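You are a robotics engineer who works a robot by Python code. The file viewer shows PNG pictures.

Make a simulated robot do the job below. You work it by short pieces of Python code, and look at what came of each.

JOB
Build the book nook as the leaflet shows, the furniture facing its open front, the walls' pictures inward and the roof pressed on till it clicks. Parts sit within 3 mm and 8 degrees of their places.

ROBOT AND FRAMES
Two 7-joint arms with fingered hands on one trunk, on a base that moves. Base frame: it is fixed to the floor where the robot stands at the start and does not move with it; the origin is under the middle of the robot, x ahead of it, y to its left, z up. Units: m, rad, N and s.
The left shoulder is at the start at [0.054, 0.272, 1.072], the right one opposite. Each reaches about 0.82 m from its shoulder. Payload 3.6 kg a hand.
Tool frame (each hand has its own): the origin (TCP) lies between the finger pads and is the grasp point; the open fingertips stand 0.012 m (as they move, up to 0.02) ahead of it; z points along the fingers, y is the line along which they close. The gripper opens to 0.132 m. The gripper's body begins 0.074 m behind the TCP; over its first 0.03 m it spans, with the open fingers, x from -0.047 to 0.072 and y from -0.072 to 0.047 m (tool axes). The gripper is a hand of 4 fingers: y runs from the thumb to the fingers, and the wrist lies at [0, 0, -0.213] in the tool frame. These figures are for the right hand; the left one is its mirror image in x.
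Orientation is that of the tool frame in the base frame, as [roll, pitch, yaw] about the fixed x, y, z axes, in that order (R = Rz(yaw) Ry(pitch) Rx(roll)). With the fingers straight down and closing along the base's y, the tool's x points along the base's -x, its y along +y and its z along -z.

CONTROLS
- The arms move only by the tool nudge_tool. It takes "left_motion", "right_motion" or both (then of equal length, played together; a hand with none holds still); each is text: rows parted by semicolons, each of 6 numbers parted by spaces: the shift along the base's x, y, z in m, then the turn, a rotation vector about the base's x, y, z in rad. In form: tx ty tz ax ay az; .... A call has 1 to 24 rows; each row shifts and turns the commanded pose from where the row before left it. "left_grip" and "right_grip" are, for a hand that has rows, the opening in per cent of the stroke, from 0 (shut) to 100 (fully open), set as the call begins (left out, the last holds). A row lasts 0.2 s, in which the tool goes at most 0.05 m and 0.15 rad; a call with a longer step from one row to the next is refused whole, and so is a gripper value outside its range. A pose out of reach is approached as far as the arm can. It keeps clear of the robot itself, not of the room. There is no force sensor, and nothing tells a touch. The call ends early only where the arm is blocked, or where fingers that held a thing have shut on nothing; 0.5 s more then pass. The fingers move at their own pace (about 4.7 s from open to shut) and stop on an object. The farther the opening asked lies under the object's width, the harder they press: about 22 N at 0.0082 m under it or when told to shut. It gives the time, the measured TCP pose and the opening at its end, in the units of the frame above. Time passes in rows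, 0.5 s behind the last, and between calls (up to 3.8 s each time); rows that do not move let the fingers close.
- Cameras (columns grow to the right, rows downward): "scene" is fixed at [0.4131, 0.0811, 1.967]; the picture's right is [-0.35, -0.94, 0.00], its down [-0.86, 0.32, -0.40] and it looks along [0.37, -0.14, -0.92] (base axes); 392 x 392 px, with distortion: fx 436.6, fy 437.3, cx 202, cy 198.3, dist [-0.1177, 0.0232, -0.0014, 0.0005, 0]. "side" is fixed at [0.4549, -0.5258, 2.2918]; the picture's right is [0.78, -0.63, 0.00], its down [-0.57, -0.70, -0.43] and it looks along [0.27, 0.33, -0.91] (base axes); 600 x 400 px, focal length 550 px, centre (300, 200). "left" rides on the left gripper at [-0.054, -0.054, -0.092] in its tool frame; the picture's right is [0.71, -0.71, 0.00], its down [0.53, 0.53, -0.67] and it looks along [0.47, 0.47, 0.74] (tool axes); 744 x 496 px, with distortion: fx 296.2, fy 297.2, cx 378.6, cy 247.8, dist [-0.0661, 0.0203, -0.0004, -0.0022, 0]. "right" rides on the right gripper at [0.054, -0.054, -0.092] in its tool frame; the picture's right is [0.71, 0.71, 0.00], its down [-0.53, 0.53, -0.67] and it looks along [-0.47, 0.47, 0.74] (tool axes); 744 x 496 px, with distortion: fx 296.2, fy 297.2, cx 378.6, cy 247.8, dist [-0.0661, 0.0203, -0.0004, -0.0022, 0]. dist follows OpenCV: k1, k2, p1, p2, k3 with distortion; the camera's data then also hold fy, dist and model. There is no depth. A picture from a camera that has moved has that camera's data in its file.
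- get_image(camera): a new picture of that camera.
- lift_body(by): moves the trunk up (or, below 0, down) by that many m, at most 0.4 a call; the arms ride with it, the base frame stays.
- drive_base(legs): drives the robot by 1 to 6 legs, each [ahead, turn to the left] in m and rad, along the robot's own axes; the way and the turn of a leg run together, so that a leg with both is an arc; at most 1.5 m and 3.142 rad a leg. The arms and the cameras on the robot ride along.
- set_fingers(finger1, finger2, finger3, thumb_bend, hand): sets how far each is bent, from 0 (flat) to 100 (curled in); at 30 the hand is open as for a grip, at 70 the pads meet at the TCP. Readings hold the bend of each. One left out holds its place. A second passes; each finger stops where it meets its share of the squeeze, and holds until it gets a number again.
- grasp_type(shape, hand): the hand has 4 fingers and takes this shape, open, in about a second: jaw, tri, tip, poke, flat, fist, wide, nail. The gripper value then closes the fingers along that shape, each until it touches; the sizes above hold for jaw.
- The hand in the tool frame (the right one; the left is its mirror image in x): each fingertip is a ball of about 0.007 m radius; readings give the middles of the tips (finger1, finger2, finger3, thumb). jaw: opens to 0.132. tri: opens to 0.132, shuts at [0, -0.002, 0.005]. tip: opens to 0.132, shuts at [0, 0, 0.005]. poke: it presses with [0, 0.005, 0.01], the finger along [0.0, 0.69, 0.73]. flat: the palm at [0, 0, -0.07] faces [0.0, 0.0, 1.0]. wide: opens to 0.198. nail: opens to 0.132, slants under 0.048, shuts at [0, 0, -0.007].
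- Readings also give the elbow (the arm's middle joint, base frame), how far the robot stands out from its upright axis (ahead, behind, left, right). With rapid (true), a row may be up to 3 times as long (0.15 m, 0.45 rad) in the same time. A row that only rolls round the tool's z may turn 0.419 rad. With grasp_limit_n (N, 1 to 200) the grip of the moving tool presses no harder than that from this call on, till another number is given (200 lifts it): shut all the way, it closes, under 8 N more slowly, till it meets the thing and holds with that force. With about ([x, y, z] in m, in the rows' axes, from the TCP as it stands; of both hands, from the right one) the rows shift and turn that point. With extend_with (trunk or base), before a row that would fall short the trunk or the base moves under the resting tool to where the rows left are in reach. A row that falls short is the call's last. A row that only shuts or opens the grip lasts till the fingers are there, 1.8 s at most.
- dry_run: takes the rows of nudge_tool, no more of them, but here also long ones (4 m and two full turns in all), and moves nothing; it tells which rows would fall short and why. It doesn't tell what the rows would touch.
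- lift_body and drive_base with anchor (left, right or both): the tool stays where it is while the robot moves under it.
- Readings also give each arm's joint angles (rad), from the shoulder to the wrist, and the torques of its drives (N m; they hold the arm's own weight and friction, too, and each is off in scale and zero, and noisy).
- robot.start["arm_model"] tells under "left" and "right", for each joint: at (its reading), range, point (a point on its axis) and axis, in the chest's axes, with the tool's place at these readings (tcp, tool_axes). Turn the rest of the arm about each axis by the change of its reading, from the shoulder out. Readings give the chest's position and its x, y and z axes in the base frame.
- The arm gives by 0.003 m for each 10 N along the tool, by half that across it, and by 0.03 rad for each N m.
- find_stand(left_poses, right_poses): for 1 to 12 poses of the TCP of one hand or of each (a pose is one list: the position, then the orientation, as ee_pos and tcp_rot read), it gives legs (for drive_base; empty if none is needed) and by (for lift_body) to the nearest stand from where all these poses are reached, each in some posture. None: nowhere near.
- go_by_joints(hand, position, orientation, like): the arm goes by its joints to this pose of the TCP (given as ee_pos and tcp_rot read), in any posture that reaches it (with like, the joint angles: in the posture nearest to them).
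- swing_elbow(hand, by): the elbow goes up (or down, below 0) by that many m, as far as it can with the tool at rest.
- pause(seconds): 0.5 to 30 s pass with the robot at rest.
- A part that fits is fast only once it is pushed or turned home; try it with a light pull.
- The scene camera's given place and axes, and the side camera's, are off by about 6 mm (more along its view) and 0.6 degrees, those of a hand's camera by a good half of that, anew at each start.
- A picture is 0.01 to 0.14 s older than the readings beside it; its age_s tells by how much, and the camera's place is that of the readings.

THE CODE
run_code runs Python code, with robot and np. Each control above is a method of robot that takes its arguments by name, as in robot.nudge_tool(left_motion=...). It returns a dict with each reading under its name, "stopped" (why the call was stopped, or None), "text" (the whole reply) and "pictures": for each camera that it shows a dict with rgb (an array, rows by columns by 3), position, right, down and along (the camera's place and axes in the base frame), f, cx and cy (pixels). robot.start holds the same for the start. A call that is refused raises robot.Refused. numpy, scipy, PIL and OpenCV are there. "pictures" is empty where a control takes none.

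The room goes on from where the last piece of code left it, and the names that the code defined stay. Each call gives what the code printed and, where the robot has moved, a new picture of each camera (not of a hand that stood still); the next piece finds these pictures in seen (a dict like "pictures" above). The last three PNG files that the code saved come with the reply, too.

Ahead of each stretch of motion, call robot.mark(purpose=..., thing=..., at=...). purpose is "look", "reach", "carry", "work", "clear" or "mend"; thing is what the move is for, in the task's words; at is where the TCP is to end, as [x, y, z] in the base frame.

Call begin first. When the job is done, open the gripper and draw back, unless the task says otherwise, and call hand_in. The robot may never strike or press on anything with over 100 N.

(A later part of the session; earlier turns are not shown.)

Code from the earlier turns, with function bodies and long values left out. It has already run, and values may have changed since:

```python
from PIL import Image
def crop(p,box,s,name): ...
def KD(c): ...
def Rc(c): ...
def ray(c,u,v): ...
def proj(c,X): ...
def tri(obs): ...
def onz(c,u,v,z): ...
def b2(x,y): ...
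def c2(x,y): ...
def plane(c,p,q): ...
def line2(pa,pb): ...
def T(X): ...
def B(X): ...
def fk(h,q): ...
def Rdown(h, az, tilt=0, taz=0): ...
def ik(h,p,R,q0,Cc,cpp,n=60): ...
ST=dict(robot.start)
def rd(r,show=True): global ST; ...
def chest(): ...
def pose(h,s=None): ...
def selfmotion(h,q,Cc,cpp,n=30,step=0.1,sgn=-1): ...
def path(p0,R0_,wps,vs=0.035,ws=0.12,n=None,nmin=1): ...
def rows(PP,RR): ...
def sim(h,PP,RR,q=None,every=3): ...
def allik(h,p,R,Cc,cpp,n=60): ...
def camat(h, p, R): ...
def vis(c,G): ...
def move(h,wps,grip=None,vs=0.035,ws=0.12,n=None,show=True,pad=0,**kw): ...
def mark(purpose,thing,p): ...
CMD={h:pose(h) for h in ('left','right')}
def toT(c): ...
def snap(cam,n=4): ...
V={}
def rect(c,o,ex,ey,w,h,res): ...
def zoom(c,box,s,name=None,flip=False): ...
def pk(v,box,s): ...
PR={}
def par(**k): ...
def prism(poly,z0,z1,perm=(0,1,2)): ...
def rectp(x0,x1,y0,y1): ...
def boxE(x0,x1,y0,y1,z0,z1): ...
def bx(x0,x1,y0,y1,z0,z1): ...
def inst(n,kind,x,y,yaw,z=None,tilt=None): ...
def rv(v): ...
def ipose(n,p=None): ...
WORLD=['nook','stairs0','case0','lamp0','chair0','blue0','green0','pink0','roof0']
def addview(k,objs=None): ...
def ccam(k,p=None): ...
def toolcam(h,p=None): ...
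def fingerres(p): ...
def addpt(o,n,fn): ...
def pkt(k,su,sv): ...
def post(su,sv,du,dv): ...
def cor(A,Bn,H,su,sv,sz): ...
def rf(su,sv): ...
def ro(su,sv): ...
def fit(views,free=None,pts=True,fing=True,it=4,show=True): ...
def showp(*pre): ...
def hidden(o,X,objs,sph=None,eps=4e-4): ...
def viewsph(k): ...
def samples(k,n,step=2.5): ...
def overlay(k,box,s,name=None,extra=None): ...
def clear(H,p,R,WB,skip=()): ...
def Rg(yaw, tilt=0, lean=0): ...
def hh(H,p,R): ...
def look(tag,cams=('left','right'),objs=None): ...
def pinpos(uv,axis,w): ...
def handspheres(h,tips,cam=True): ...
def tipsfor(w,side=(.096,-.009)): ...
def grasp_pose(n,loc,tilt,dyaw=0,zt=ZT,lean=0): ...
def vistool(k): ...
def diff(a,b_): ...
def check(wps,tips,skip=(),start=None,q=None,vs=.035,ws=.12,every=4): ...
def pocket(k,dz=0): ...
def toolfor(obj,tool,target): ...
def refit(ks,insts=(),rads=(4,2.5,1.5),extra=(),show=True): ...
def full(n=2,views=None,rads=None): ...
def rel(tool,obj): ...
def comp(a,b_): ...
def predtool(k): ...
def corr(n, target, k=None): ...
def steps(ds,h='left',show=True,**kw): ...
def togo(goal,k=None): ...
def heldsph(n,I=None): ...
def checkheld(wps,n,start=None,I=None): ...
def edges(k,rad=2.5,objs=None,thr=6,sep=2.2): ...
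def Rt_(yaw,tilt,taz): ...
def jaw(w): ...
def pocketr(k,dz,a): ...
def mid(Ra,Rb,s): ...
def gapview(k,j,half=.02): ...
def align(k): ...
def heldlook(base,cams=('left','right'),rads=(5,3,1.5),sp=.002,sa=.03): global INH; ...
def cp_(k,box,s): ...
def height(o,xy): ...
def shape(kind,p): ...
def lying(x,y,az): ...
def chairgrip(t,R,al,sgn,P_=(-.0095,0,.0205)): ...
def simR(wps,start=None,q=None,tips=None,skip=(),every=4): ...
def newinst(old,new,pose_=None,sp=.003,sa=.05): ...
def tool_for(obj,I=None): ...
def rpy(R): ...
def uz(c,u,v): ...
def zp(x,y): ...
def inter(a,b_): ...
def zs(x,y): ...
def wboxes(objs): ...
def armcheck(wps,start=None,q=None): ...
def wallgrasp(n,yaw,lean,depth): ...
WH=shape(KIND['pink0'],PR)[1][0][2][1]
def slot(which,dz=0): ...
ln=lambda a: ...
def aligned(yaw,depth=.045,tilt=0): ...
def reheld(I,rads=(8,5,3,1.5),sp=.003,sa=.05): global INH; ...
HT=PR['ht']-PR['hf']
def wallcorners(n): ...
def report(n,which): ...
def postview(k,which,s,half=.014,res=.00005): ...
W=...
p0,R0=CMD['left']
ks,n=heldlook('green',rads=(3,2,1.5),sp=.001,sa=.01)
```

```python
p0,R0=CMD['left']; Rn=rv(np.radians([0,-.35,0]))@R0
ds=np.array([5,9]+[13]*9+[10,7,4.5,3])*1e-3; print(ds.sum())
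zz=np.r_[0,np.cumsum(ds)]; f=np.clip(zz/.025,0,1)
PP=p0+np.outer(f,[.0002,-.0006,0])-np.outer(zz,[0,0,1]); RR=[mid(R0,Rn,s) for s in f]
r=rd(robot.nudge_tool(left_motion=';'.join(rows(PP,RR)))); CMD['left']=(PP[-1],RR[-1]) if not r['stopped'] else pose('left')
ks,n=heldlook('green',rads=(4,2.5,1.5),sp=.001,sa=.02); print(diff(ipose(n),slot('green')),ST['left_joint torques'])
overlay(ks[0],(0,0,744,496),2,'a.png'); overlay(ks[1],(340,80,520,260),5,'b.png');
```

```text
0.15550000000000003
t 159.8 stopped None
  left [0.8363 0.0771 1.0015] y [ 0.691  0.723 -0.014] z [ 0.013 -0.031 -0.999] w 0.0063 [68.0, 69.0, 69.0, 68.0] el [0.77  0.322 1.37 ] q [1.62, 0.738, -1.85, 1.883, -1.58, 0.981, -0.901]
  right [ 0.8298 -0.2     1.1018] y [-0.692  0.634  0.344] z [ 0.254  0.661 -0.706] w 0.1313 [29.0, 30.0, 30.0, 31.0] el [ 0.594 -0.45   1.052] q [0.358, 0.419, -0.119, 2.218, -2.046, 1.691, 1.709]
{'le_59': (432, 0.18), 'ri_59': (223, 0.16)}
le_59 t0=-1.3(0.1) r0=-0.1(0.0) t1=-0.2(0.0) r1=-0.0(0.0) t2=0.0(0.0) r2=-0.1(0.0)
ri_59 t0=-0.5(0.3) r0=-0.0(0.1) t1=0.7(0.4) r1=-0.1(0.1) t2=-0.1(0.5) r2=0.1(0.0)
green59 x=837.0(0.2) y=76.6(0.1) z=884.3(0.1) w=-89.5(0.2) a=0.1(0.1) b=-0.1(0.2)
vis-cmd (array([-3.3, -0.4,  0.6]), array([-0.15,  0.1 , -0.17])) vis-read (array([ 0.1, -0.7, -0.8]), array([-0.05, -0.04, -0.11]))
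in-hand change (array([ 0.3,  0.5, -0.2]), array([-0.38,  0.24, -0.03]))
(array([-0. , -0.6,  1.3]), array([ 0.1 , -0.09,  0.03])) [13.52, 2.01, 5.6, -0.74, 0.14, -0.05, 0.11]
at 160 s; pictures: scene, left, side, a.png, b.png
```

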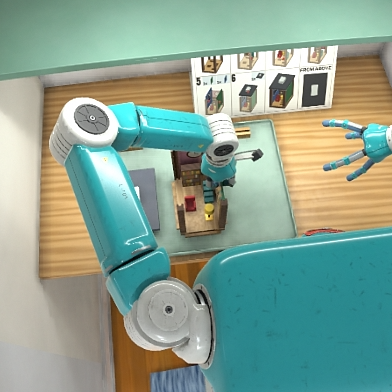

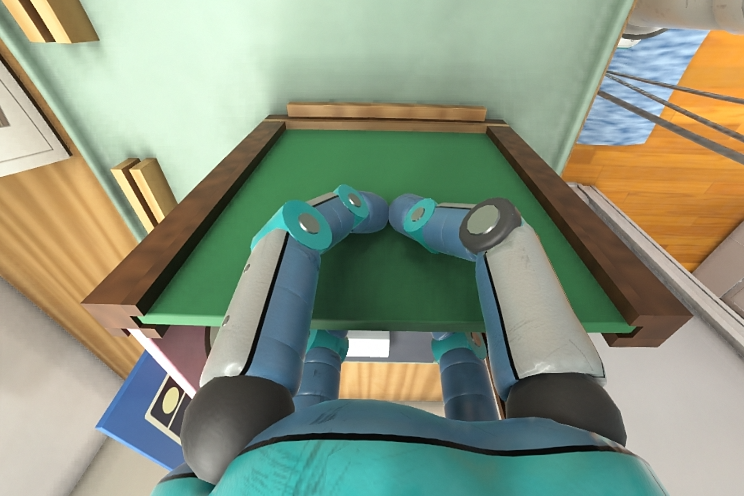

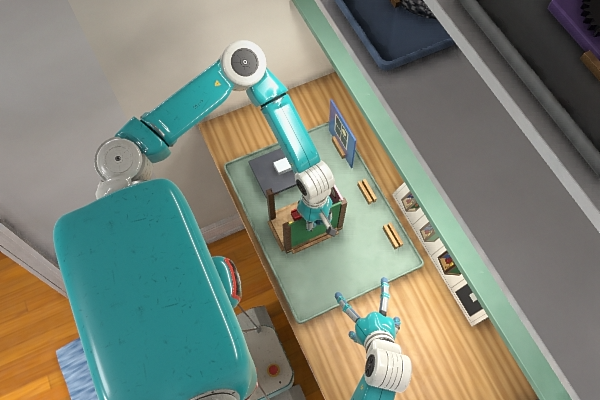

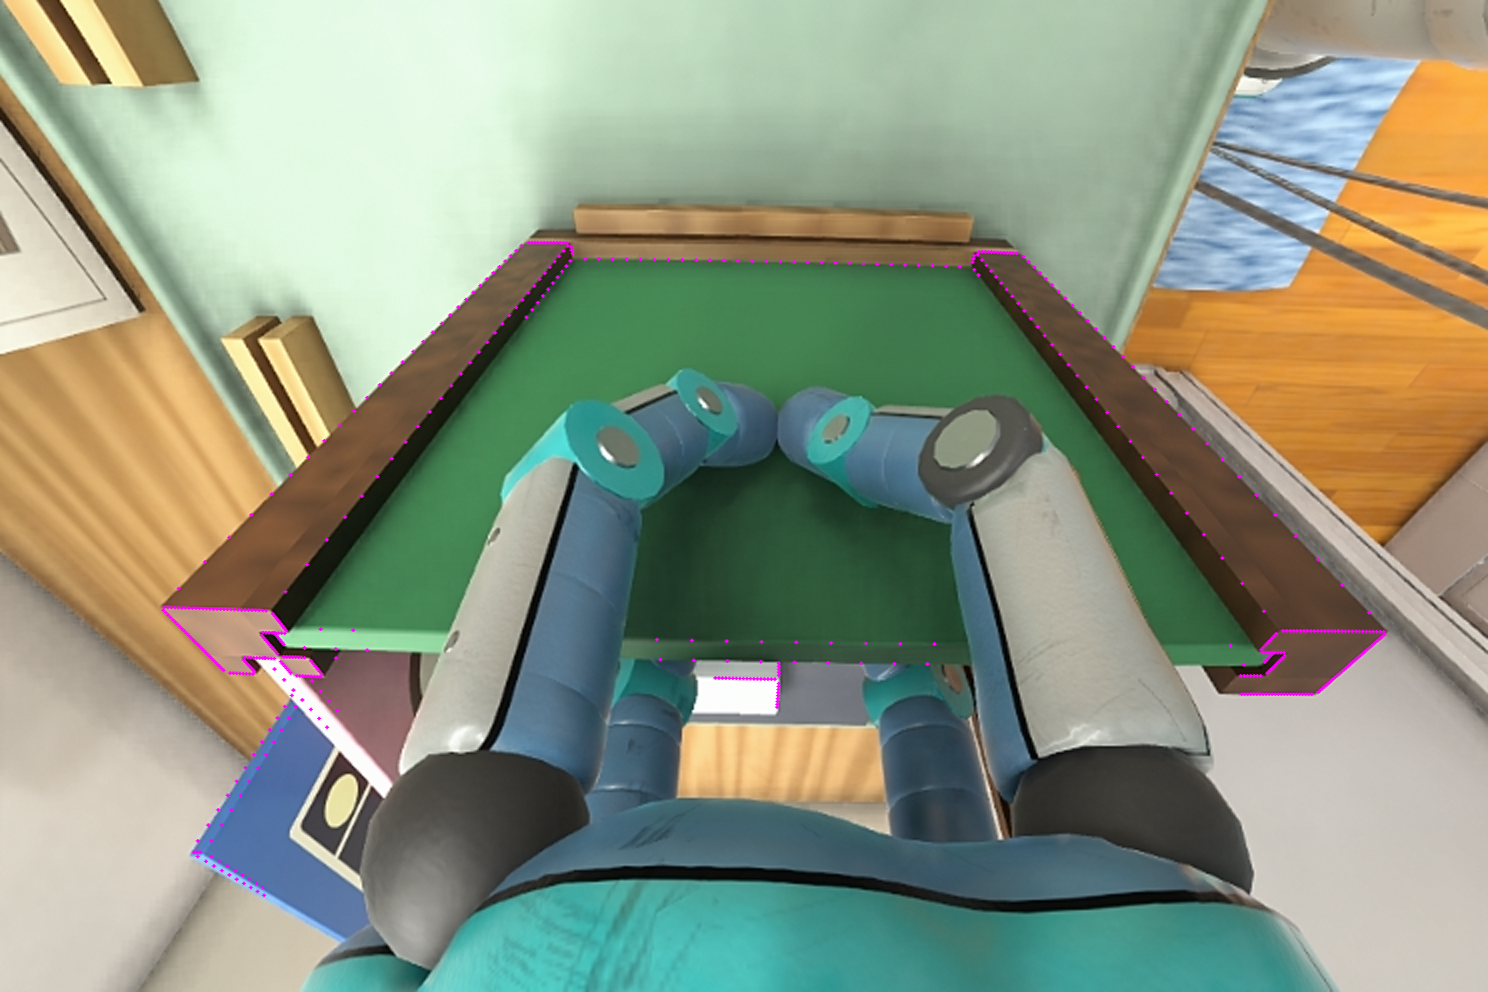

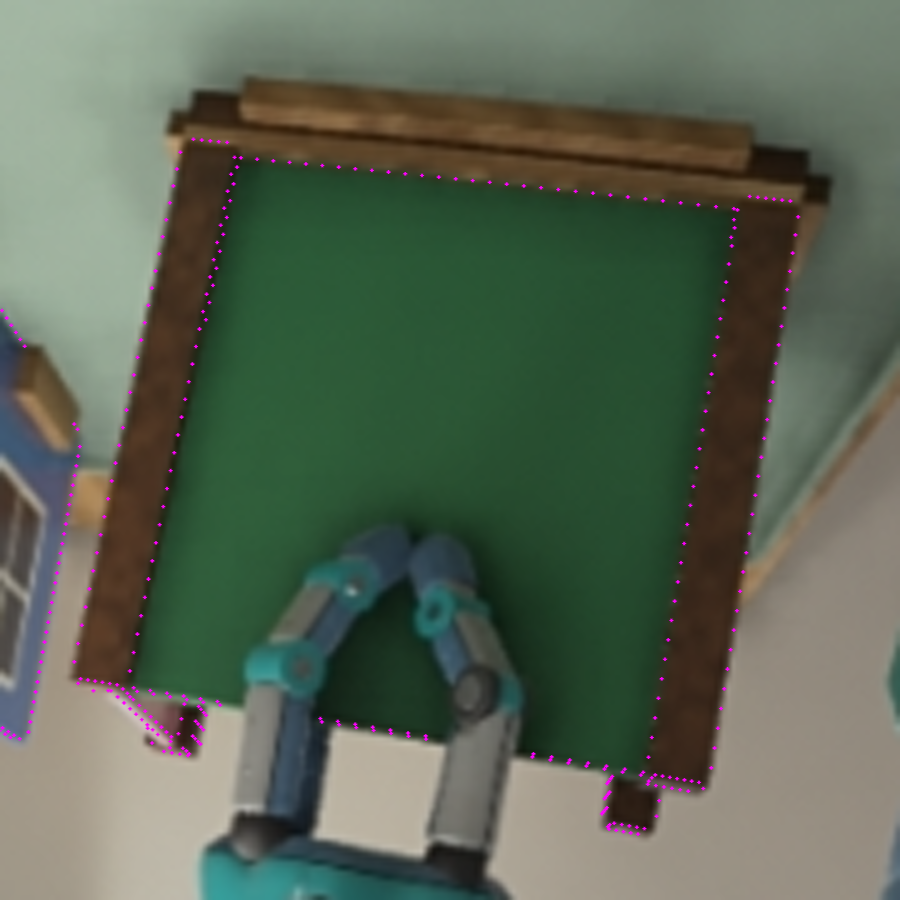

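```python
newinst(n,'greenF',slot('green'),.001,.01)
off=np.array([-.0035,-.0005,.001]); p0,R0=CMD['left']
gp,gR=wallgrasp('blue0',45,15,.045); a1=wallgrasp('blue0',45,31,-.019); a2=wallgrasp('blue0',45,25,.015)
p1=p0+[0,0,.061]
W=[(p1+[.008,.012,.016],Rt_(-38,3,180)),((.91,.2,1.09),Rt_(-5,17,180)),((.985,.285,1.07),Rt_(28,29,180)),(a1[0]-off,a1[1])]
q=check(W,jaw(.04),start=(p1,R0)); armcheck(W,start=(p1,R0))
q=check([a2,(gp,gR)],jaw(.04),start=a1,q=q); armcheck([a2,(gp,gR)],start=a1,q=q)
```

```text
clear [(0.0067, 1, 1.0, 'blue0'), (0.0142, 2, 0.0, 'greenF'), (0.0168, 5, 1.0, 'shelf'), (0.0343, 3, 0.45, 'nook'), (0.0365, 3, 0.45, 'pinkF')]
  elbow max [0.759 0.446 1.426] min [0.682 0.33  1.366] end [0.702 0.434 1.366] q [ 1.48  1.14 -1.82  1.58 -1.91  0.69  0.22] qmax [ 1.76  1.24 -1.79  2.   -1.46  1.08  0.22] qmin [ 1.48  0.8  -1.88  1.58 -1.94  0.69 -0.95] ikerr 0.0002
  arm [(0.0435, 8, 0.79, 'lwall'), (0.0449, 7, 1.0, 'shelf'), (0.1123, 8, 0.09, 'grey')]
  clear [(0.0068, 0, 0.5, 'blue0'), (0.019, 5, 0.0, 'shelf'), (0.0812, 2, 1.0, 'stands'), (0.088, 2, 0.17, 'nook'), (0.0986, 2, 1.0, 'roof0')]
  elbow max [0.736 0.436 1.367] min [0.7   0.395 1.325] end [0.736 0.395 1.325] q [ 1.39  0.94 -1.79  1.22 -1.48  0.83 -0.21] qmax [ 1.48  1.15 -1.79  1.6  -1.48  0.83  0.23] qmin [ 1.39  0.94 -1.83  1.22 -1.92  0.69 -0.21] ikerr 0.0000
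  arm [(0.0343, 7, 1.0, 'shelf'), (0.0579, 8, 0.0, 'lwall'), (0.1784, 8, 0.0, 'grey')]
at 160 s; pictures: none, as the robot has not moved
```

```python
mark('clear','green side wall',p1)
r=steps([[0,0,-.0008],[0,0,0],[0,0,0],[0,0,.005],[0,0,.015],[0,0,.022],[0,0,.0198]],left_grip=30)
kg=look('gdone')
mark('reach','blue side wall',gp)
r=move('left',W,vs=.03,ws=.135)
align(kg[0]); refit(kg,['greenF','pinkF'],(4,2.5,1.5)); print(diff(ipose('greenF'),slot('green')),diff(ipose('pinkF'),slot('pink')))
ks=look('bw1'); align(ks[0]); refit(ks,['blue0'],(5,3,1.5)); print(diff(vistool(ks[0]),a1))
overlay(kg[0],(150,60,620,330),3,'b.png'); overlay(ks[0],(0,0,744,496),2,'a.png');
```

```text
t 162.6 None [0.8349 0.0772 1.0623] err (array([-4.8,  0.3,  1.2]), array([-0.05,  0.02, -0.23])) w 0.0396 [58.0, 58.0, 58.0, 58.0] tq [13.16, 2.22, 5.68, -1.31, 0.17, 0.08, 0.01]
t 165.8 stopped None
  left [1.0284 0.3027 1.0494] y [-0.611  0.704 -0.362] z [ 0.512  0.003 -0.859] w 0.0396 [58.0, 58.0, 58.0, 58.0] el [0.702 0.436 1.369] q [1.487, 1.154, -1.817, 1.595, -1.908, 0.695, 0.22]
  right [ 0.8298 -0.2001  1.1017] y [-0.692  0.634  0.344] z [ 0.254  0.661 -0.706] w 0.1313 [29.0, 30.0, 30.0, 31.0] el [ 0.596 -0.453  1.057] q [0.354, 0.419, -0.12, 2.218, -2.047, 1.689, 1.705]
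  err mm [-1.9 -0.5  1.8] deg [0.03 0.19 0.01]
{'le_gdone': (400, 0.18), 'ri_gdone': (179, 0.12)}
le_gdone t0=-0.6(0.2) r0=-0.0(0.0) t1=-1.8(0.1) r1=0.1(0.0) t2=-1.4(0.2) r2=0.0(0.0)
ri_gdone t0=-0.2(0.4) r0=-0.0(0.1) t1=0.4(0.4) r1=-0.0(0.1) t2=-0.2(0.5) r2=0.1(0.0)
greenF x=837.0(1.0) y=76.8(0.2) z=883.4(0.4) w=-89.5(0.2) a=-0.2(0.1) b=0.1(0.3)
pinkF x=914.4(0.5) y=128.6(0.5) z=882.9(0.5) w=0.4(0.6) a=0.1(0.6) b=-0.2(0.5)
vis-cmd (array([-4.6,  0.4,  1.2]), array([-0.24,  0.11, -0.15])) vis-read (array([ 0.3,  0.1, -0.1]), array([-0.19,  0.09,  0.08]))
(array([ 0. , -0.4,  0.3]), array([-0.18,  0.11,  0.07])) (array([-0.1, -0. , -0.1]), array([ 0.08, -0.25, -0.05]))
{'le_bw1': (106, 0.12), 'ri_bw1': (181, 0.15)}
le_bw1 t0=-1.1(0.4) r0=-0.1(0.1) t1=0.5(0.4) r1=0.0(0.1) t2=1.0(0.3) r2=-0.2(0.1)
ri_bw1 t0=-0.3(0.4) r0=-0.0(0.1) t1=0.4(0.4) r1=-0.0(0.1) t2=-0.3(0.5) r2=0.0(0.1)
blue0 x=1035.0(0.3) y=302.5(1.4) w=0.3(0.2) a=-0.3(0.6) b=-1.6(0.1)
vis-cmd (array([-2. ,  0.4,  1.4]), array([-0.11,  0.2 , -0.19])) vis-read (array([-0.2,  0.8, -0.4]), array([-0.14,  0.01, -0.2 ]))
(array([1.5, 0.9, 0.4]), array([-0.11,  0.2 , -0.19]))
at 166 s; pictures: scene, left, side, b.png, a.png
```

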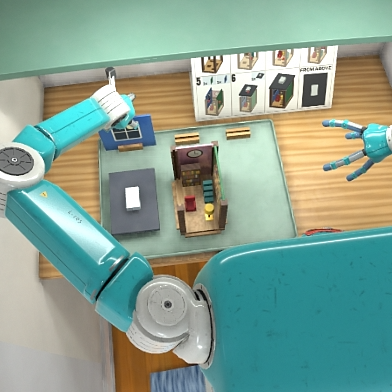

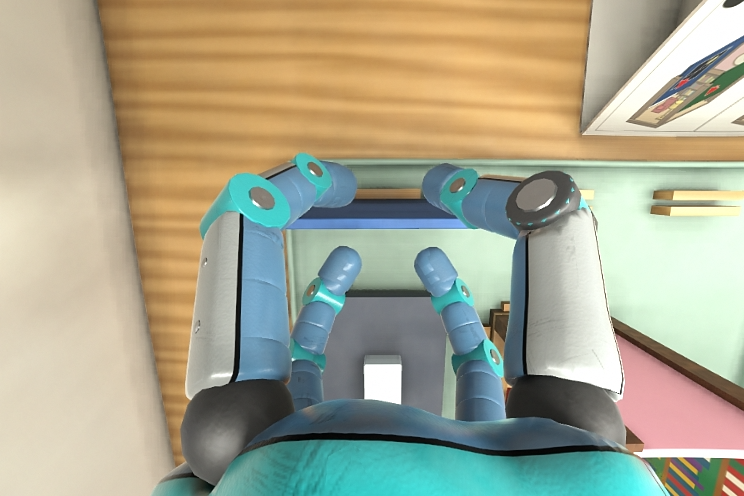

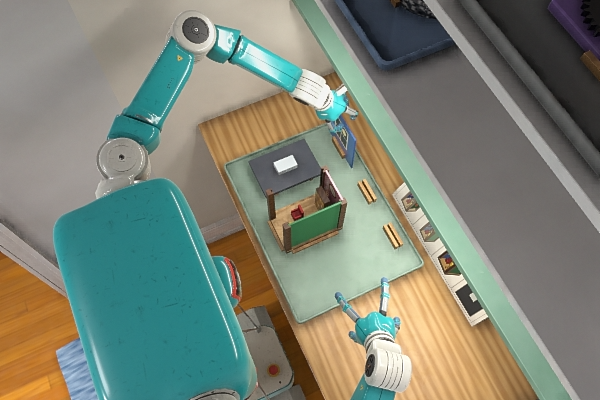

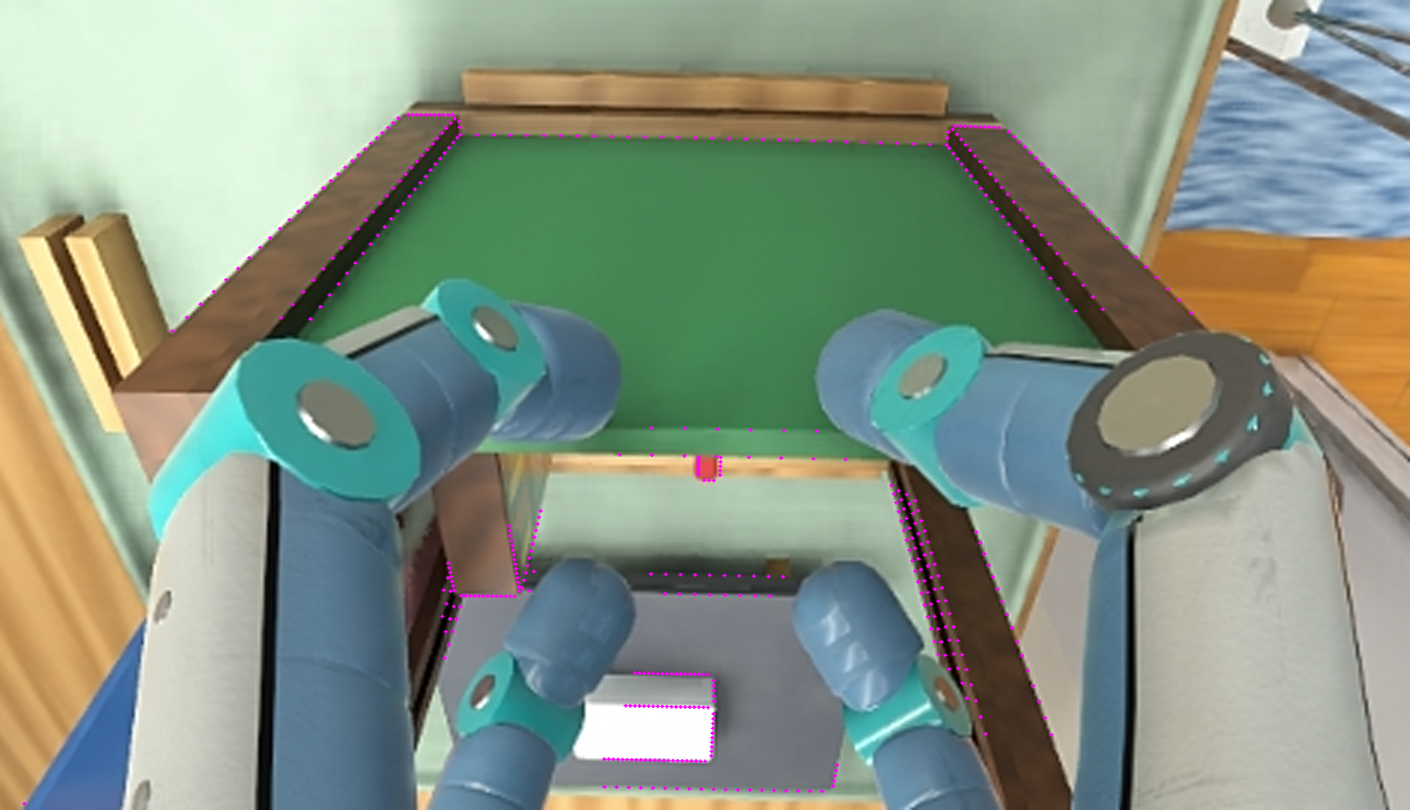

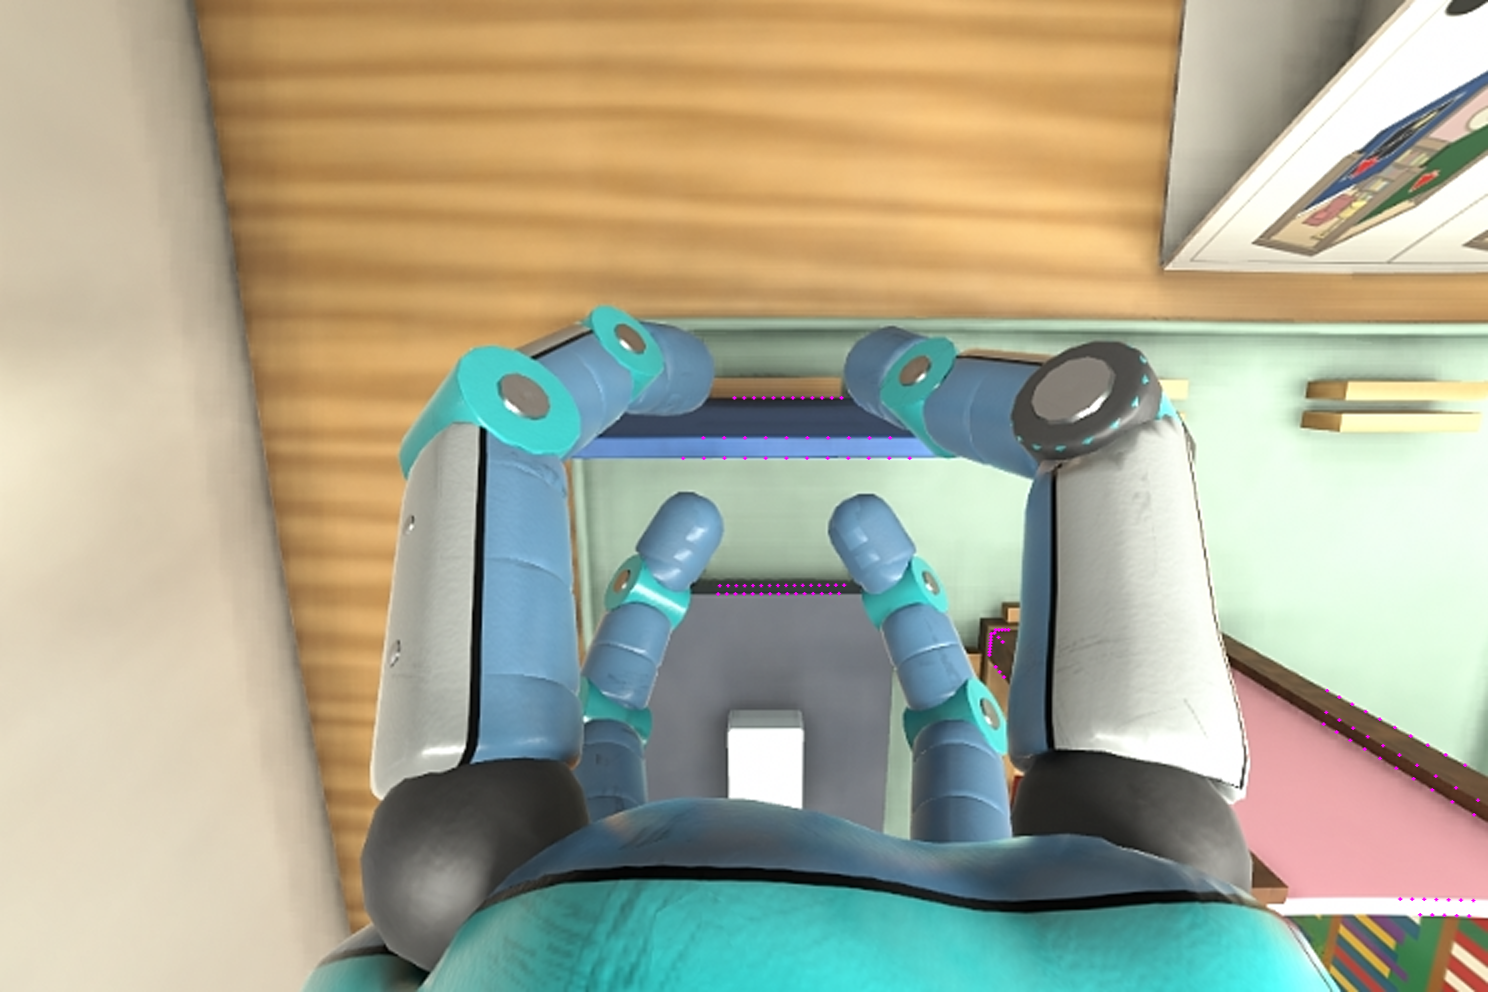

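```python
PR['blue0_y']=.3035
gp,gR=wallgrasp('blue0',45,15,.045); a2=wallgrasp('blue0',45,25,.015); a15=wallgrasp('blue0',45,29.5,-.008)
W=[togo(a,ks[0]) for a in (a15,a2,(gp+[.0005,.001,-.001],gR))]
r=move('left',W,vs=.016,ws=.08)
ks=look('bw2'); align(ks[0]); refit(ks,['blue0'],(5,3,1.5)); e=diff(vistool(ks[0]),(gp,gR)); print(e)
if abs(e[0][0])<2.5 and not r['stopped']:
    r=steps([[-e[0][0]*.0006,0,0]]+[[0,0,0]]*6,left_grip=0,grasp_limit_n=10)
    INH=rel(vistool(ks[0]),ipose('blue0')); P0=ipose('blue0')
    ks,n=heldlook('blue'); print(INH[0], ST['left_width'], ST['left_fingertips'], diff(ipose(n),P0))
    if .004<ST['left_width']<.0095:
        p0,R0=CMD['left']; INH=aligned(45,.045,2)
        mark('carry','blue side wall',tool_for(slot('blue'))[0])
        r=move('left',[(p0+[-.0006,0,.012],ln(.5)@R0),(p0+[-.007,0,.031],ln(4)@R0)],vs=.009)
        ks,n=heldlook('blue',rads=(10,6,3,1.5),sp=.003,sa=.05); print(INH[0], ST['left_width'], diff(ipose(n),P0))
overlay(ks[0],(0,0,744,496),2,'a.png'); overlay('le_59',(70,290,220,410),8,'b.png');
```

```text
t 167.3 stopped None
  left [1.03   0.3047 0.9818] y [-0.685  0.704 -0.189] z [ 0.264 -0.003 -0.965] w 0.0396 [58.0, 58.0, 58.0, 58.0] el [0.732 0.401 1.322] q [1.379, 0.955, -1.77, 1.23, -1.496, 0.836, -0.202]
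  right [ 0.8299 -0.2001  1.1017] y [-0.692  0.634  0.344] z [ 0.254  0.661 -0.706] w 0.1313 [29.0, 30.0, 30.0, 31.0] el [ 0.596 -0.453  1.057] q [0.354, 0.419, -0.12, 2.218, -2.047, 1.689, 1.705]
  err mm [-3.  -0.  -1.1] deg [-0.37 -0.1  -0.28]
{'le_bw2': (108, 0.18), 'ri_bw2': (165, 0.14)}
le_bw2 t0=0.5(0.3) r0=0.0(0.1) t1=0.1(0.4) r1=0.0(0.1) t2=-0.6(0.1) r2=-0.0(0.1)
ri_bw2 t0=-0.0(0.4) r0=-0.0(0.1) t1=0.5(0.4) r1=-0.0(0.1) t2=-0.4(0.5) r2=0.1(0.1)
blue0 x=1034.8(0.3) y=303.7(0.4) w=0.5(0.1) a=-0.1(0.2) b=-1.5(0.1)
vis-cmd (array([-3.5, -0.1, -1.3]), array([-0.31, -0.  , -0.3 ])) vis-read (array([-0.5, -0. , -0.2]), array([ 0.06,  0.09, -0.02]))
(array([-0.9,  0.6, -3.6]), array([-0.15, -0.2 , -0.14]))
t 170.2 None [1.0306 0.3057 0.982 ] err (array([-3. ,  1.1, -0.9]), array([-0.3 ,  0.23, -0.17])) w 0.0067 [69.0, 67.0, 67.0, 68.0] tq [16.04, 3.8, 6.14, -2.2, -0.08, -0.63, 0.1]
{'le_60': (141, 0.3), 'ri_60': (173, 0.2)}
le_60 t0=0.4(0.3) r0=-0.0(0.1) t1=-0.4(0.4) r1=-0.1(0.1) t2=-0.8(0.4) r2=-0.0(0.1)
ri_60 t0=-0.2(0.4) r0=-0.0(0.1) t1=0.6(0.4) r1=-0.0(0.1) t2=-0.4(0.5) r2=0.0(0.1)
blue60 x=1035.8(0.3) y=304.1(0.3) z=863.7(0.4) w=0.4(0.1) a=-0.2(0.1) b=-2.0(0.1)
vis-cmd (array([-2.8,  0.6, -2.7]), array([-0.3 ,  0.06, -0.31])) vis-read (array([ 0.1, -0.5, -1.8]), array([-0.  , -0.16, -0.14]))
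in-hand change (array([0.6, 0.3, 2.1]), array([ 0.51, -0.35,  0.03]))
[0.0186 0.0174 0.1137] 0.0067 [[-0.0084, 0.0, 0.005], [-0.0006, 0.0117, 0.0053], [0.0123, -0.0002, 0.0049], [-0.0004, -0.0092, 0.0047]] (array([ 1. ,  0.4, -3.6]), array([-0.09, -0.54, -0.07]))
t 171.7 stopped None
  left [1.0245 0.3049 1.0142] y [-0.669  0.704 -0.237] z [ 0.33  -0.004 -0.944] w 0.0076 [70.0, 68.0, 68.0, 68.0] el [0.721 0.414 1.352] q [1.463, 1.045, -1.824, 1.395, -1.573, 0.785, -0.077]
  right [ 0.8298 -0.2     1.1018] y [-0.692  0.634  0.344] z [ 0.254  0.661 -0.706] w 0.1313 [29.0, 30.0, 30.0, 31.0] el [ 0.595 -0.454  1.055] q [0.358, 0.419, -0.119, 2.218, -2.046, 1.691, 1.709]
  err mm [-2.   0.2  0.3] deg [-0.39 -0.06 -0.35]
{'le_61': (178, 0.37), 'ri_61': (178, 0.18)}
le_61 t0=0.5(0.3) r0=0.1(0.1) t1=0.3(0.4) r1=-0.2(0.1) t2=-2.0(0.3) r2=-0.1(0.1)
ri_61 t0=0.1(0.4) r0=-0.1(0.1) t1=0.8(0.4) r1=0.0(0.1) t2=-0.2(0.5) r2=0.1(0.1)
blue61 x=1057.1(0.2) y=302.5(0.3) z=900.6(0.3) w=0.6(0.1) a=-0.4(0.1) b=-17.2(0.1)
vis-cmd (array([-2.2, -0.7, -2.2]), array([-0.17, -0.24, -0.36])) vis-read (array([-0.2, -0.9, -2.5]), array([ 0.22, -0.17, -0.02]))
in-hand change (array([ 2.5,  0.4, -2.4]), array([ 0.07,  0.41, -0.55]))
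[0.0053 0.0032 0.1157] 0.0076 (array([22.3, -1.2, 33.2]), array([ -0.28, -15.69,   0.19]))
at 172 s; pictures: scene, left, side, a.png, b.png
```

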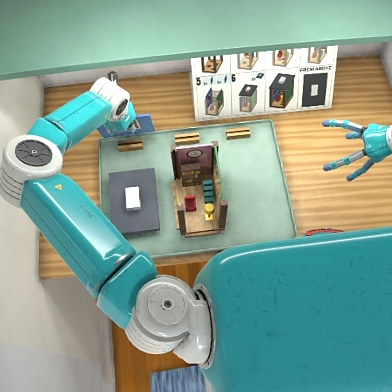

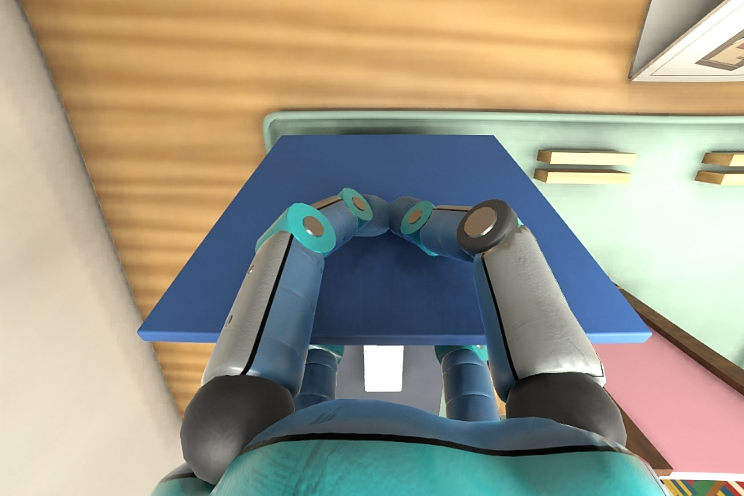

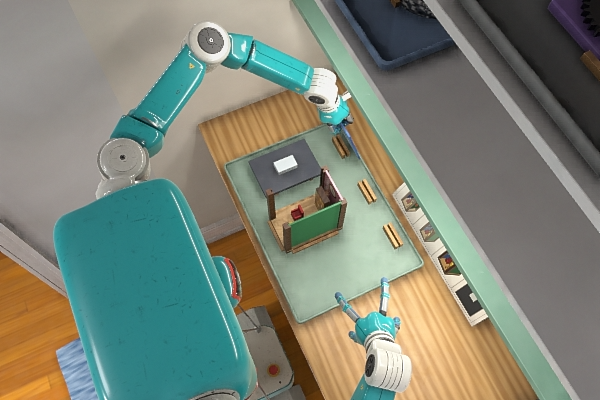

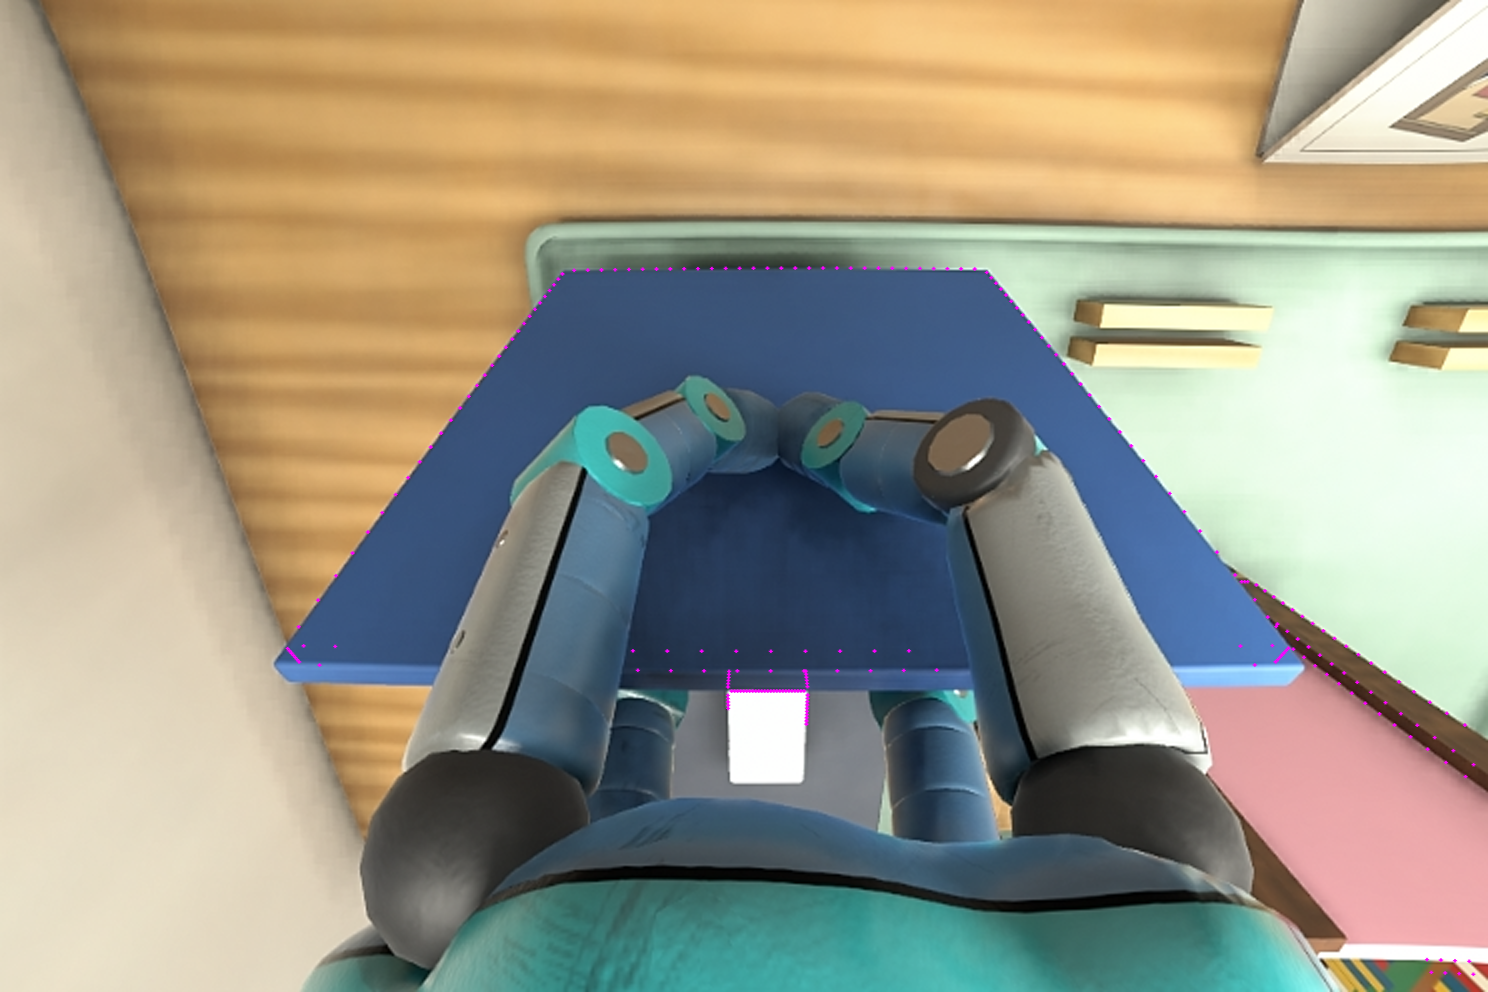

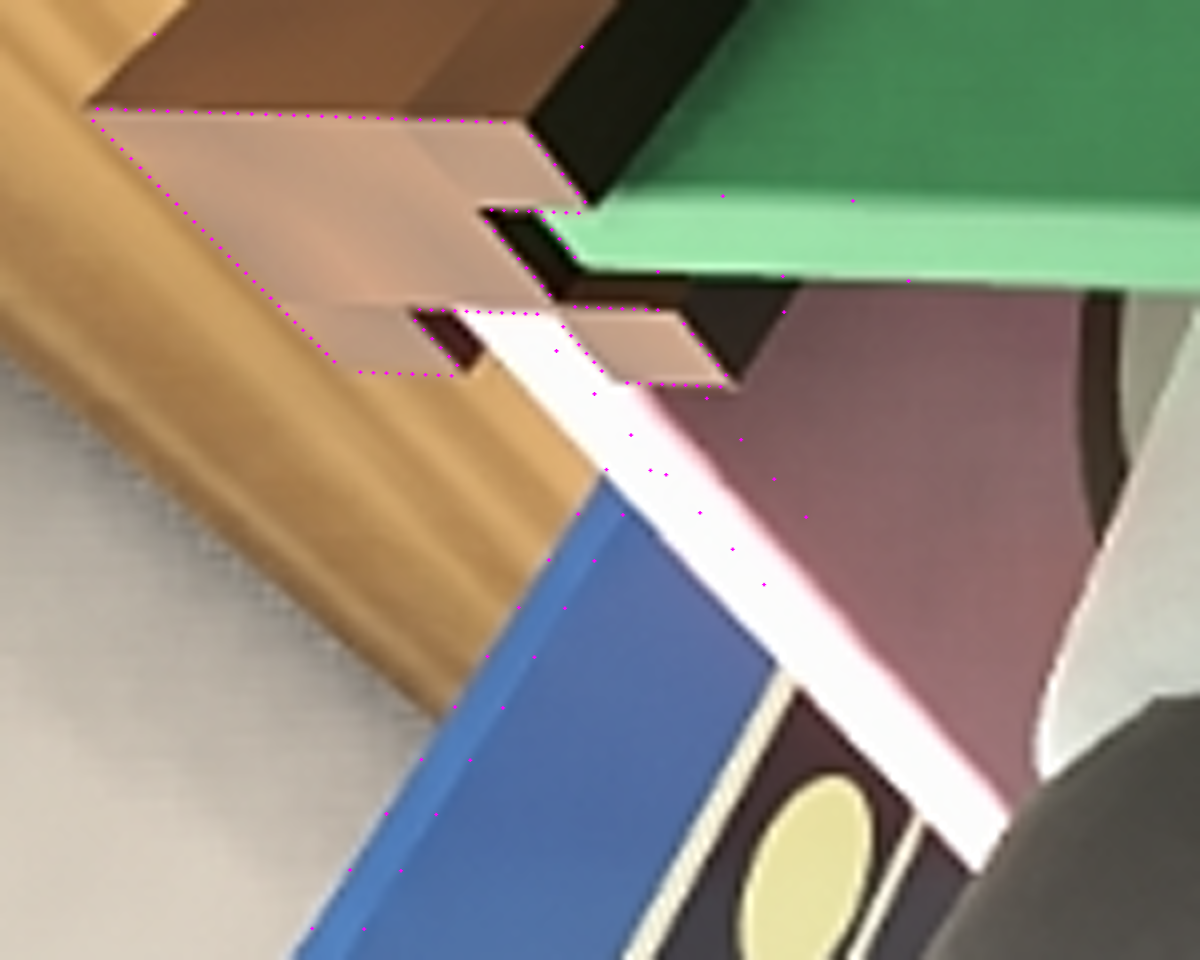

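```python
newinst('pinkF','pinkF',slot('pink',.0008),.0005,.01)
reheld(aligned(45,.0495,3),rads=(5,3,1.5)); print(INH[0])
overlay(ks[0],(100,100,680,380),2.5,'a.png')
gl=tool_for(slot('blue',HT)); p0,R0=CMD['left']; R3=ln(6)@R0
W=[((.997,.295,1.043),ln(5)@R0),((.944,.265,1.10),ln(8.5)@R0),((.895,.225,1.163),mid(R3,gl[1],.05)),((.856,.195,1.186),mid(R3,gl[1],.5)),(gl[0]+[.003,.001,.022],gl[1]),(gl[0]+[.0027,.0005,.006],gl[1])]
q=check(W,jaw(.009),skip=(n,)); check(W[1:],jaw(.009),skip=(n,),start=W[0]); armcheck(W); checkheld(W,n);
g2=tool_for(slot('blue')); check([g2],jaw(.009),skip=(n,),start=gl,q=q); print(clear(handspheres('left',jaw(.04)),*g2,wboxes(WORLD),(n,))[:3])
```

```text
{'le_61': (183, 0.22), 'ri_61': (181, 0.18)}
le_61 t0=0.5(0.3) r0=0.1(0.1) t1=0.4(0.4) r1=-0.2(0.1) t2=-1.7(0.3) r2=-0.1(0.1)
ri_61 t0=-0.1(0.4) r0=-0.1(0.1) t1=0.7(0.4) r1=0.0(0.1) t2=-0.2(0.5) r2=0.1(0.1)
blue61 x=1057.0(0.2) y=302.2(0.3) z=902.1(0.3) w=0.6(0.1) a=-0.8(0.1) b=-17.1(0.1)
vis-cmd (array([-2.2, -0.7, -1.9]), array([-0.21, -0.25, -0.37])) vis-read (array([-0.2, -0.8, -2.2]), array([ 0.18, -0.19, -0.03]))
vs guess (array([ 0.2, -1.7, -1. ]), array([-0.89, -0.69,  0.36]))
[0.0053 0.0029 0.1145]
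  clear [(0.0069, 5, 0.0, 'shelf'), (0.0707, 2, 0.12, 'nook'), (0.0823, 2, 0.15, 'pinkF'), (0.1084, 5, 0.9, 'grey'), (0.1117, 2, 0.0, 'stands')]
  elbow max [0.724 0.456 1.469] min [0.656 0.407 1.349] end [0.694 0.407 1.459] q [ 1.88  1.15 -1.77  2.   -1.25  1.29  1.89] qmax [ 1.92  1.33 -1.74  2.18 -1.23  1.33  1.89] qmin [ 1.46  1.03 -1.87  1.37 -1.94  0.76 -0.08] ikerr 0.0002
  clear [(0.0168, 6, 0.21, 'shelf'), (0.0704, 2, 0.08, 'nook'), (0.0817, 2, 0.08, 'pinkF'), (0.1084, 5, 0.89, 'grey'), (0.1315, 2, 0.03, 'caseF')]
  elbow max [0.7   0.455 1.471] min [0.656 0.406 1.38 ] end [0.693 0.406 1.461] q [ 1.89  1.14 -1.78  2.   -1.24  1.28  1.89] qmax [ 1.93  1.33 -1.75  2.18 -1.22  1.33  1.89] qmin [ 1.55  1.14 -1.89  1.65 -1.94  0.75  0.19] ikerr 0.0002
  arm [(0.0247, 7, 0.0, 'shelf'), (0.0342, 8, 0.19, 'lwall'), (0.1209, 7, 0.96, 'grey')]
  held [(17, 'stands'), (27, 'stands'), (42, 'stands'), (56, 'stands'), (60, 'nook'), (52, 'nook'), (45, 'nook'), (40, 'nook'), (37, 'nook'), (33, 'nook'), (27, 'nook'), (21, 'nook'), (21, 'nook'), (23, 'nook'), (26, 'nook'), (29, 'nook'), (31, 'nook'), (33, 'nook'), (34, 'nook'), (34, 'nook'), (34, 'nook'), (33, 'nook'), (32, 'nook'), (30, 'nook'), (29, 'nook'), (24, 'nook'), (22, 'nook'), (12, 'nook')]
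  clear [(0.0343, 2, 1.0, 'caseF'), (0.0357, 3, 0.91, 'nook'), (0.0371, 2, 0.91, 'pinkF'), (0.0604, 2, 0.91, 'greenF'), (0.0626, 1, 1.0, 'chairF')]
  elbow max [0.738 0.407 1.457] min [0.695 0.387 1.375] end [0.738 0.387 1.375] q [ 1.59  0.96 -1.92  1.95 -1.59  1.01  2.04] qmax [ 1.87  1.14 -1.77  2.03 -1.26  1.27  2.04] qmin [ 1.59  0.96 -1.92  1.95 -1.59  1.01  1.91] ikerr 0.0002
[(0.0247, 2, 'caseF'), (0.0303, 2, 'pinkF'), (0.0335, 3, 'nook')]
at 172 s; pictures: a.png
```

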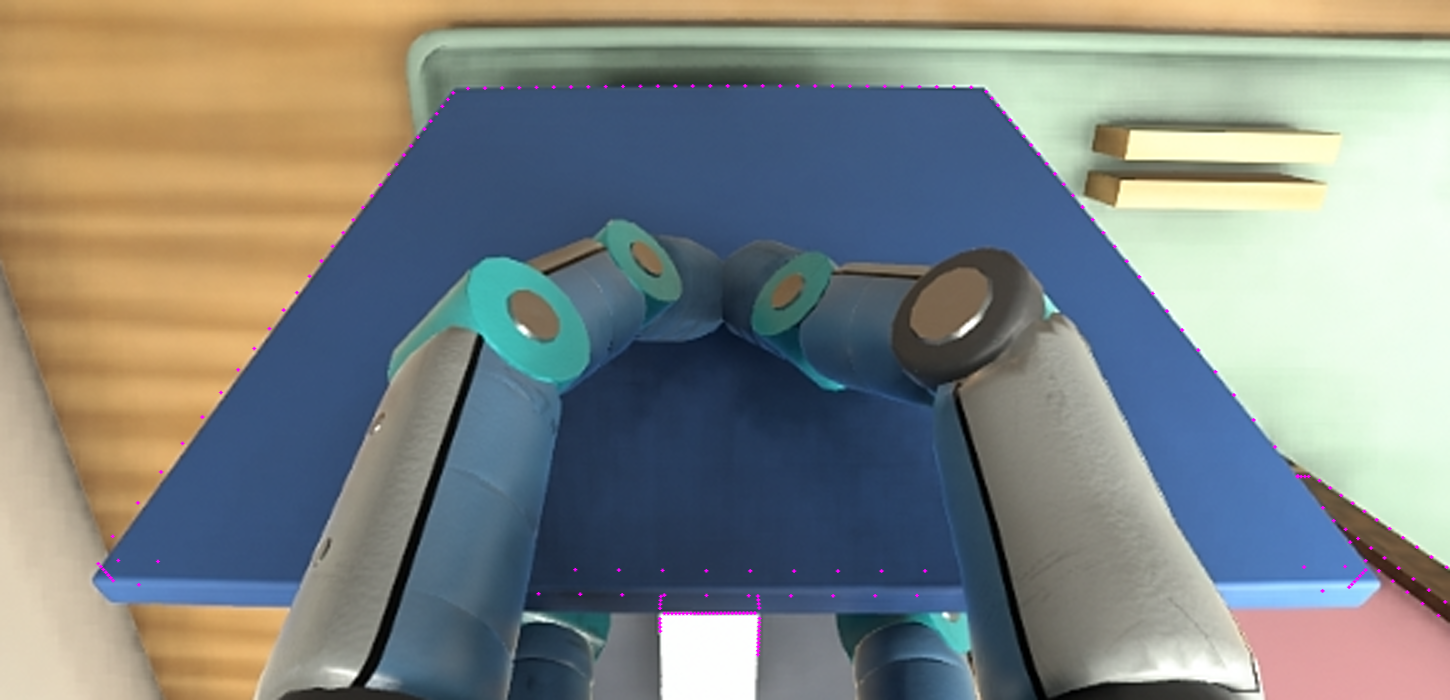

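```python
from scipy.optimize import least_squares
def pnp(k,X,uv,P):
    c=ccam(k)
    f=lambda x:(proj(c,np.array(X)@(rv(x[3:])@P[1]).T+P[0]+x[:3])-uv).ravel()
    s=least_squares(f,np.zeros(6),x_scale=[.001]*3+[.01]*3); print('pnp res',s.fun.round(1)); return P[0]+s.x[:3],rv(s.x[3:])@P[1]
w,t_=PR['wW']/2,PR['wT']/2
uv=(np.array([(455,88),(986,88),(92,578),(1381,584),(110,601),(1361,606)])+.5)/2.5-.5+100
P=pnp(ks[0],[(t_,w,0),(t_,-w,0),(t_,w,WH),(t_,-w,WH),(-t_,w,WH),(-t_,-w,WH)],uv,ipose(n))
reheld(rel(vistool(ks[0]),P),rads=(2,1.5)); print(INH[0])
overlay(ks[0],(100,100,680,380),2.5,'a.png')
gl=tool_for(slot('blue',HT))
W=[((.997,.288,1.043),ln(5)@R0),((.944,.25,1.10),ln(8.5)@R0),((.895,.213,1.163),mid(R3,gl[1],.05)),((.856,.19,1.184),mid(R3,gl[1],.5)),(gl[0]+[.003,.001,.022],gl[1]),(gl[0]+[.0027,.0005,.007],gl[1])]
q=check(W,jaw(.009),skip=(n,)); armcheck(W); checkheld(W,n);
```

```text
pnp res [-0.1  0.1 -0.  -0.  -0.7 -0.2  0.9 -0.3  0.8  0.1 -0.9  0.4]
Traceback (most recent call last):
  File "code125", line 9, in <module>
    reheld(rel(vistool(ks[0]),P),rads=(2,1.5)); print(INH[0])
               ~~~~~~~^^^^^^^
  File "code29", line 3, in vistool
    c=ccam(k);t=toolcam(c['cam']); R=Rc(c).T@Rc(t); return c['position']-R@t['position'],R
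                ~~~~~~~^^^^^^^^^^
  File "code20", line 75, in toolcam
    p=p or PR; s=-1 if h=='left' else 1; c=dict(P[h])
                                                ~^^^
TypeError: tuple indices must be integers or slices, not str
at 172 s; pictures: none, as the robot has not moved
```

```python
Pw=P
P=robot.start['pictures']
print(diff(vistool(ks[0]),V[ks[0]]['cmd']))
reheld(rel(vistool(ks[0]),Pw),rads=(2,1.5)); print(INH[0])
overlay(ks[0],(100,100,680,380),2.5,'a.png')
gl=tool_for(slot('blue',HT))
W=[((.997,.288,1.043),ln(5)@R0),((.944,.25,1.10),ln(8.5)@R0),((.895,.213,1.163),mid(R3,gl[1],.05)),((.856,.19,1.184),mid(R3,gl[1],.5)),(gl[0]+[.003,.001,.022],gl[1]),(gl[0]+[.0027,.0005,.007],gl[1])]
q=check(W,jaw(.009),skip=(n,)); armcheck(W); checkheld(W,n);
```

```text
(array([-2.2, -0.7, -1.9]), array([-0.21, -0.25, -0.37]))
{'le_61': (186, 0.23), 'ri_61': (179, 0.18)}
le_61 t0=0.5(0.3) r0=0.1(0.1) t1=0.5(0.4) r1=-0.1(0.1) t2=-1.8(0.3) r2=-0.1(0.1)
ri_61 t0=-0.2(0.4) r0=-0.1(0.1) t1=0.7(0.4) r1=0.0(0.1) t2=-0.2(0.5) r2=0.1(0.1)
blue61 x=1056.7(0.2) y=302.2(0.3) z=904.1(0.3) w=0.5(0.1) a=-0.5(0.1) b=-17.5(0.1)
vis-cmd (array([-2.3, -0.6, -1.9]), array([-0.21, -0.21, -0.35])) vis-read (array([-0.2, -0.8, -2.2]), array([ 0.18, -0.14,  0.  ]))
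vs guess (array([-0. ,  0.4, -0.1]), array([ 0.18, -0.02,  0.02]))
[0.0049 0.0025 0.1126]
  clear [(0.0069, 5, 0.0, 'shelf'), (0.0616, 2, 0.12, 'nook'), (0.0721, 2, 0.15, 'pinkF'), (0.1107, 5, 0.9, 'grey'), (0.1117, 2, 0.0, 'stands')]
  elbow max [0.724 0.448 1.468] min [0.664 0.408 1.349] end [0.693 0.409 1.458] q [ 1.87  1.15 -1.77  2.01 -1.26  1.28  1.9 ] qmax [ 1.91  1.29 -1.74  2.17 -1.23  1.33  1.9 ] qmin [ 1.46  1.03 -1.87  1.37 -1.96  0.76 -0.08] ikerr 0.0002
  arm [(0.0247, 7, 0.0, 'shelf'), (0.0419, 8, 0.21, 'lwall'), (0.1229, 7, 0.96, 'grey')]
  held [(19, 'stands'), (29, 'stands'), (43, 'stands'), (57, 'stands'), (58, 'nook'), (50, 'nook'), (45, 'nook'), (41, 'nook'), (38, 'nook'), (37, 'nook'), (28, 'nook'), (22, 'nook'), (20, 'nook'), (23, 'nook'), (26, 'nook'), (28, 'nook'), (31, 'nook'), (33, 'nook'), (34, 'nook'), (34, 'nook'), (34, 'nook'), (33, 'nook'), (32, 'nook'), (31, 'nook'), (29, 'nook'), (24, 'nook'), (22, 'nook'), (13, 'nook')]
at 172 s; pictures: a.png
```

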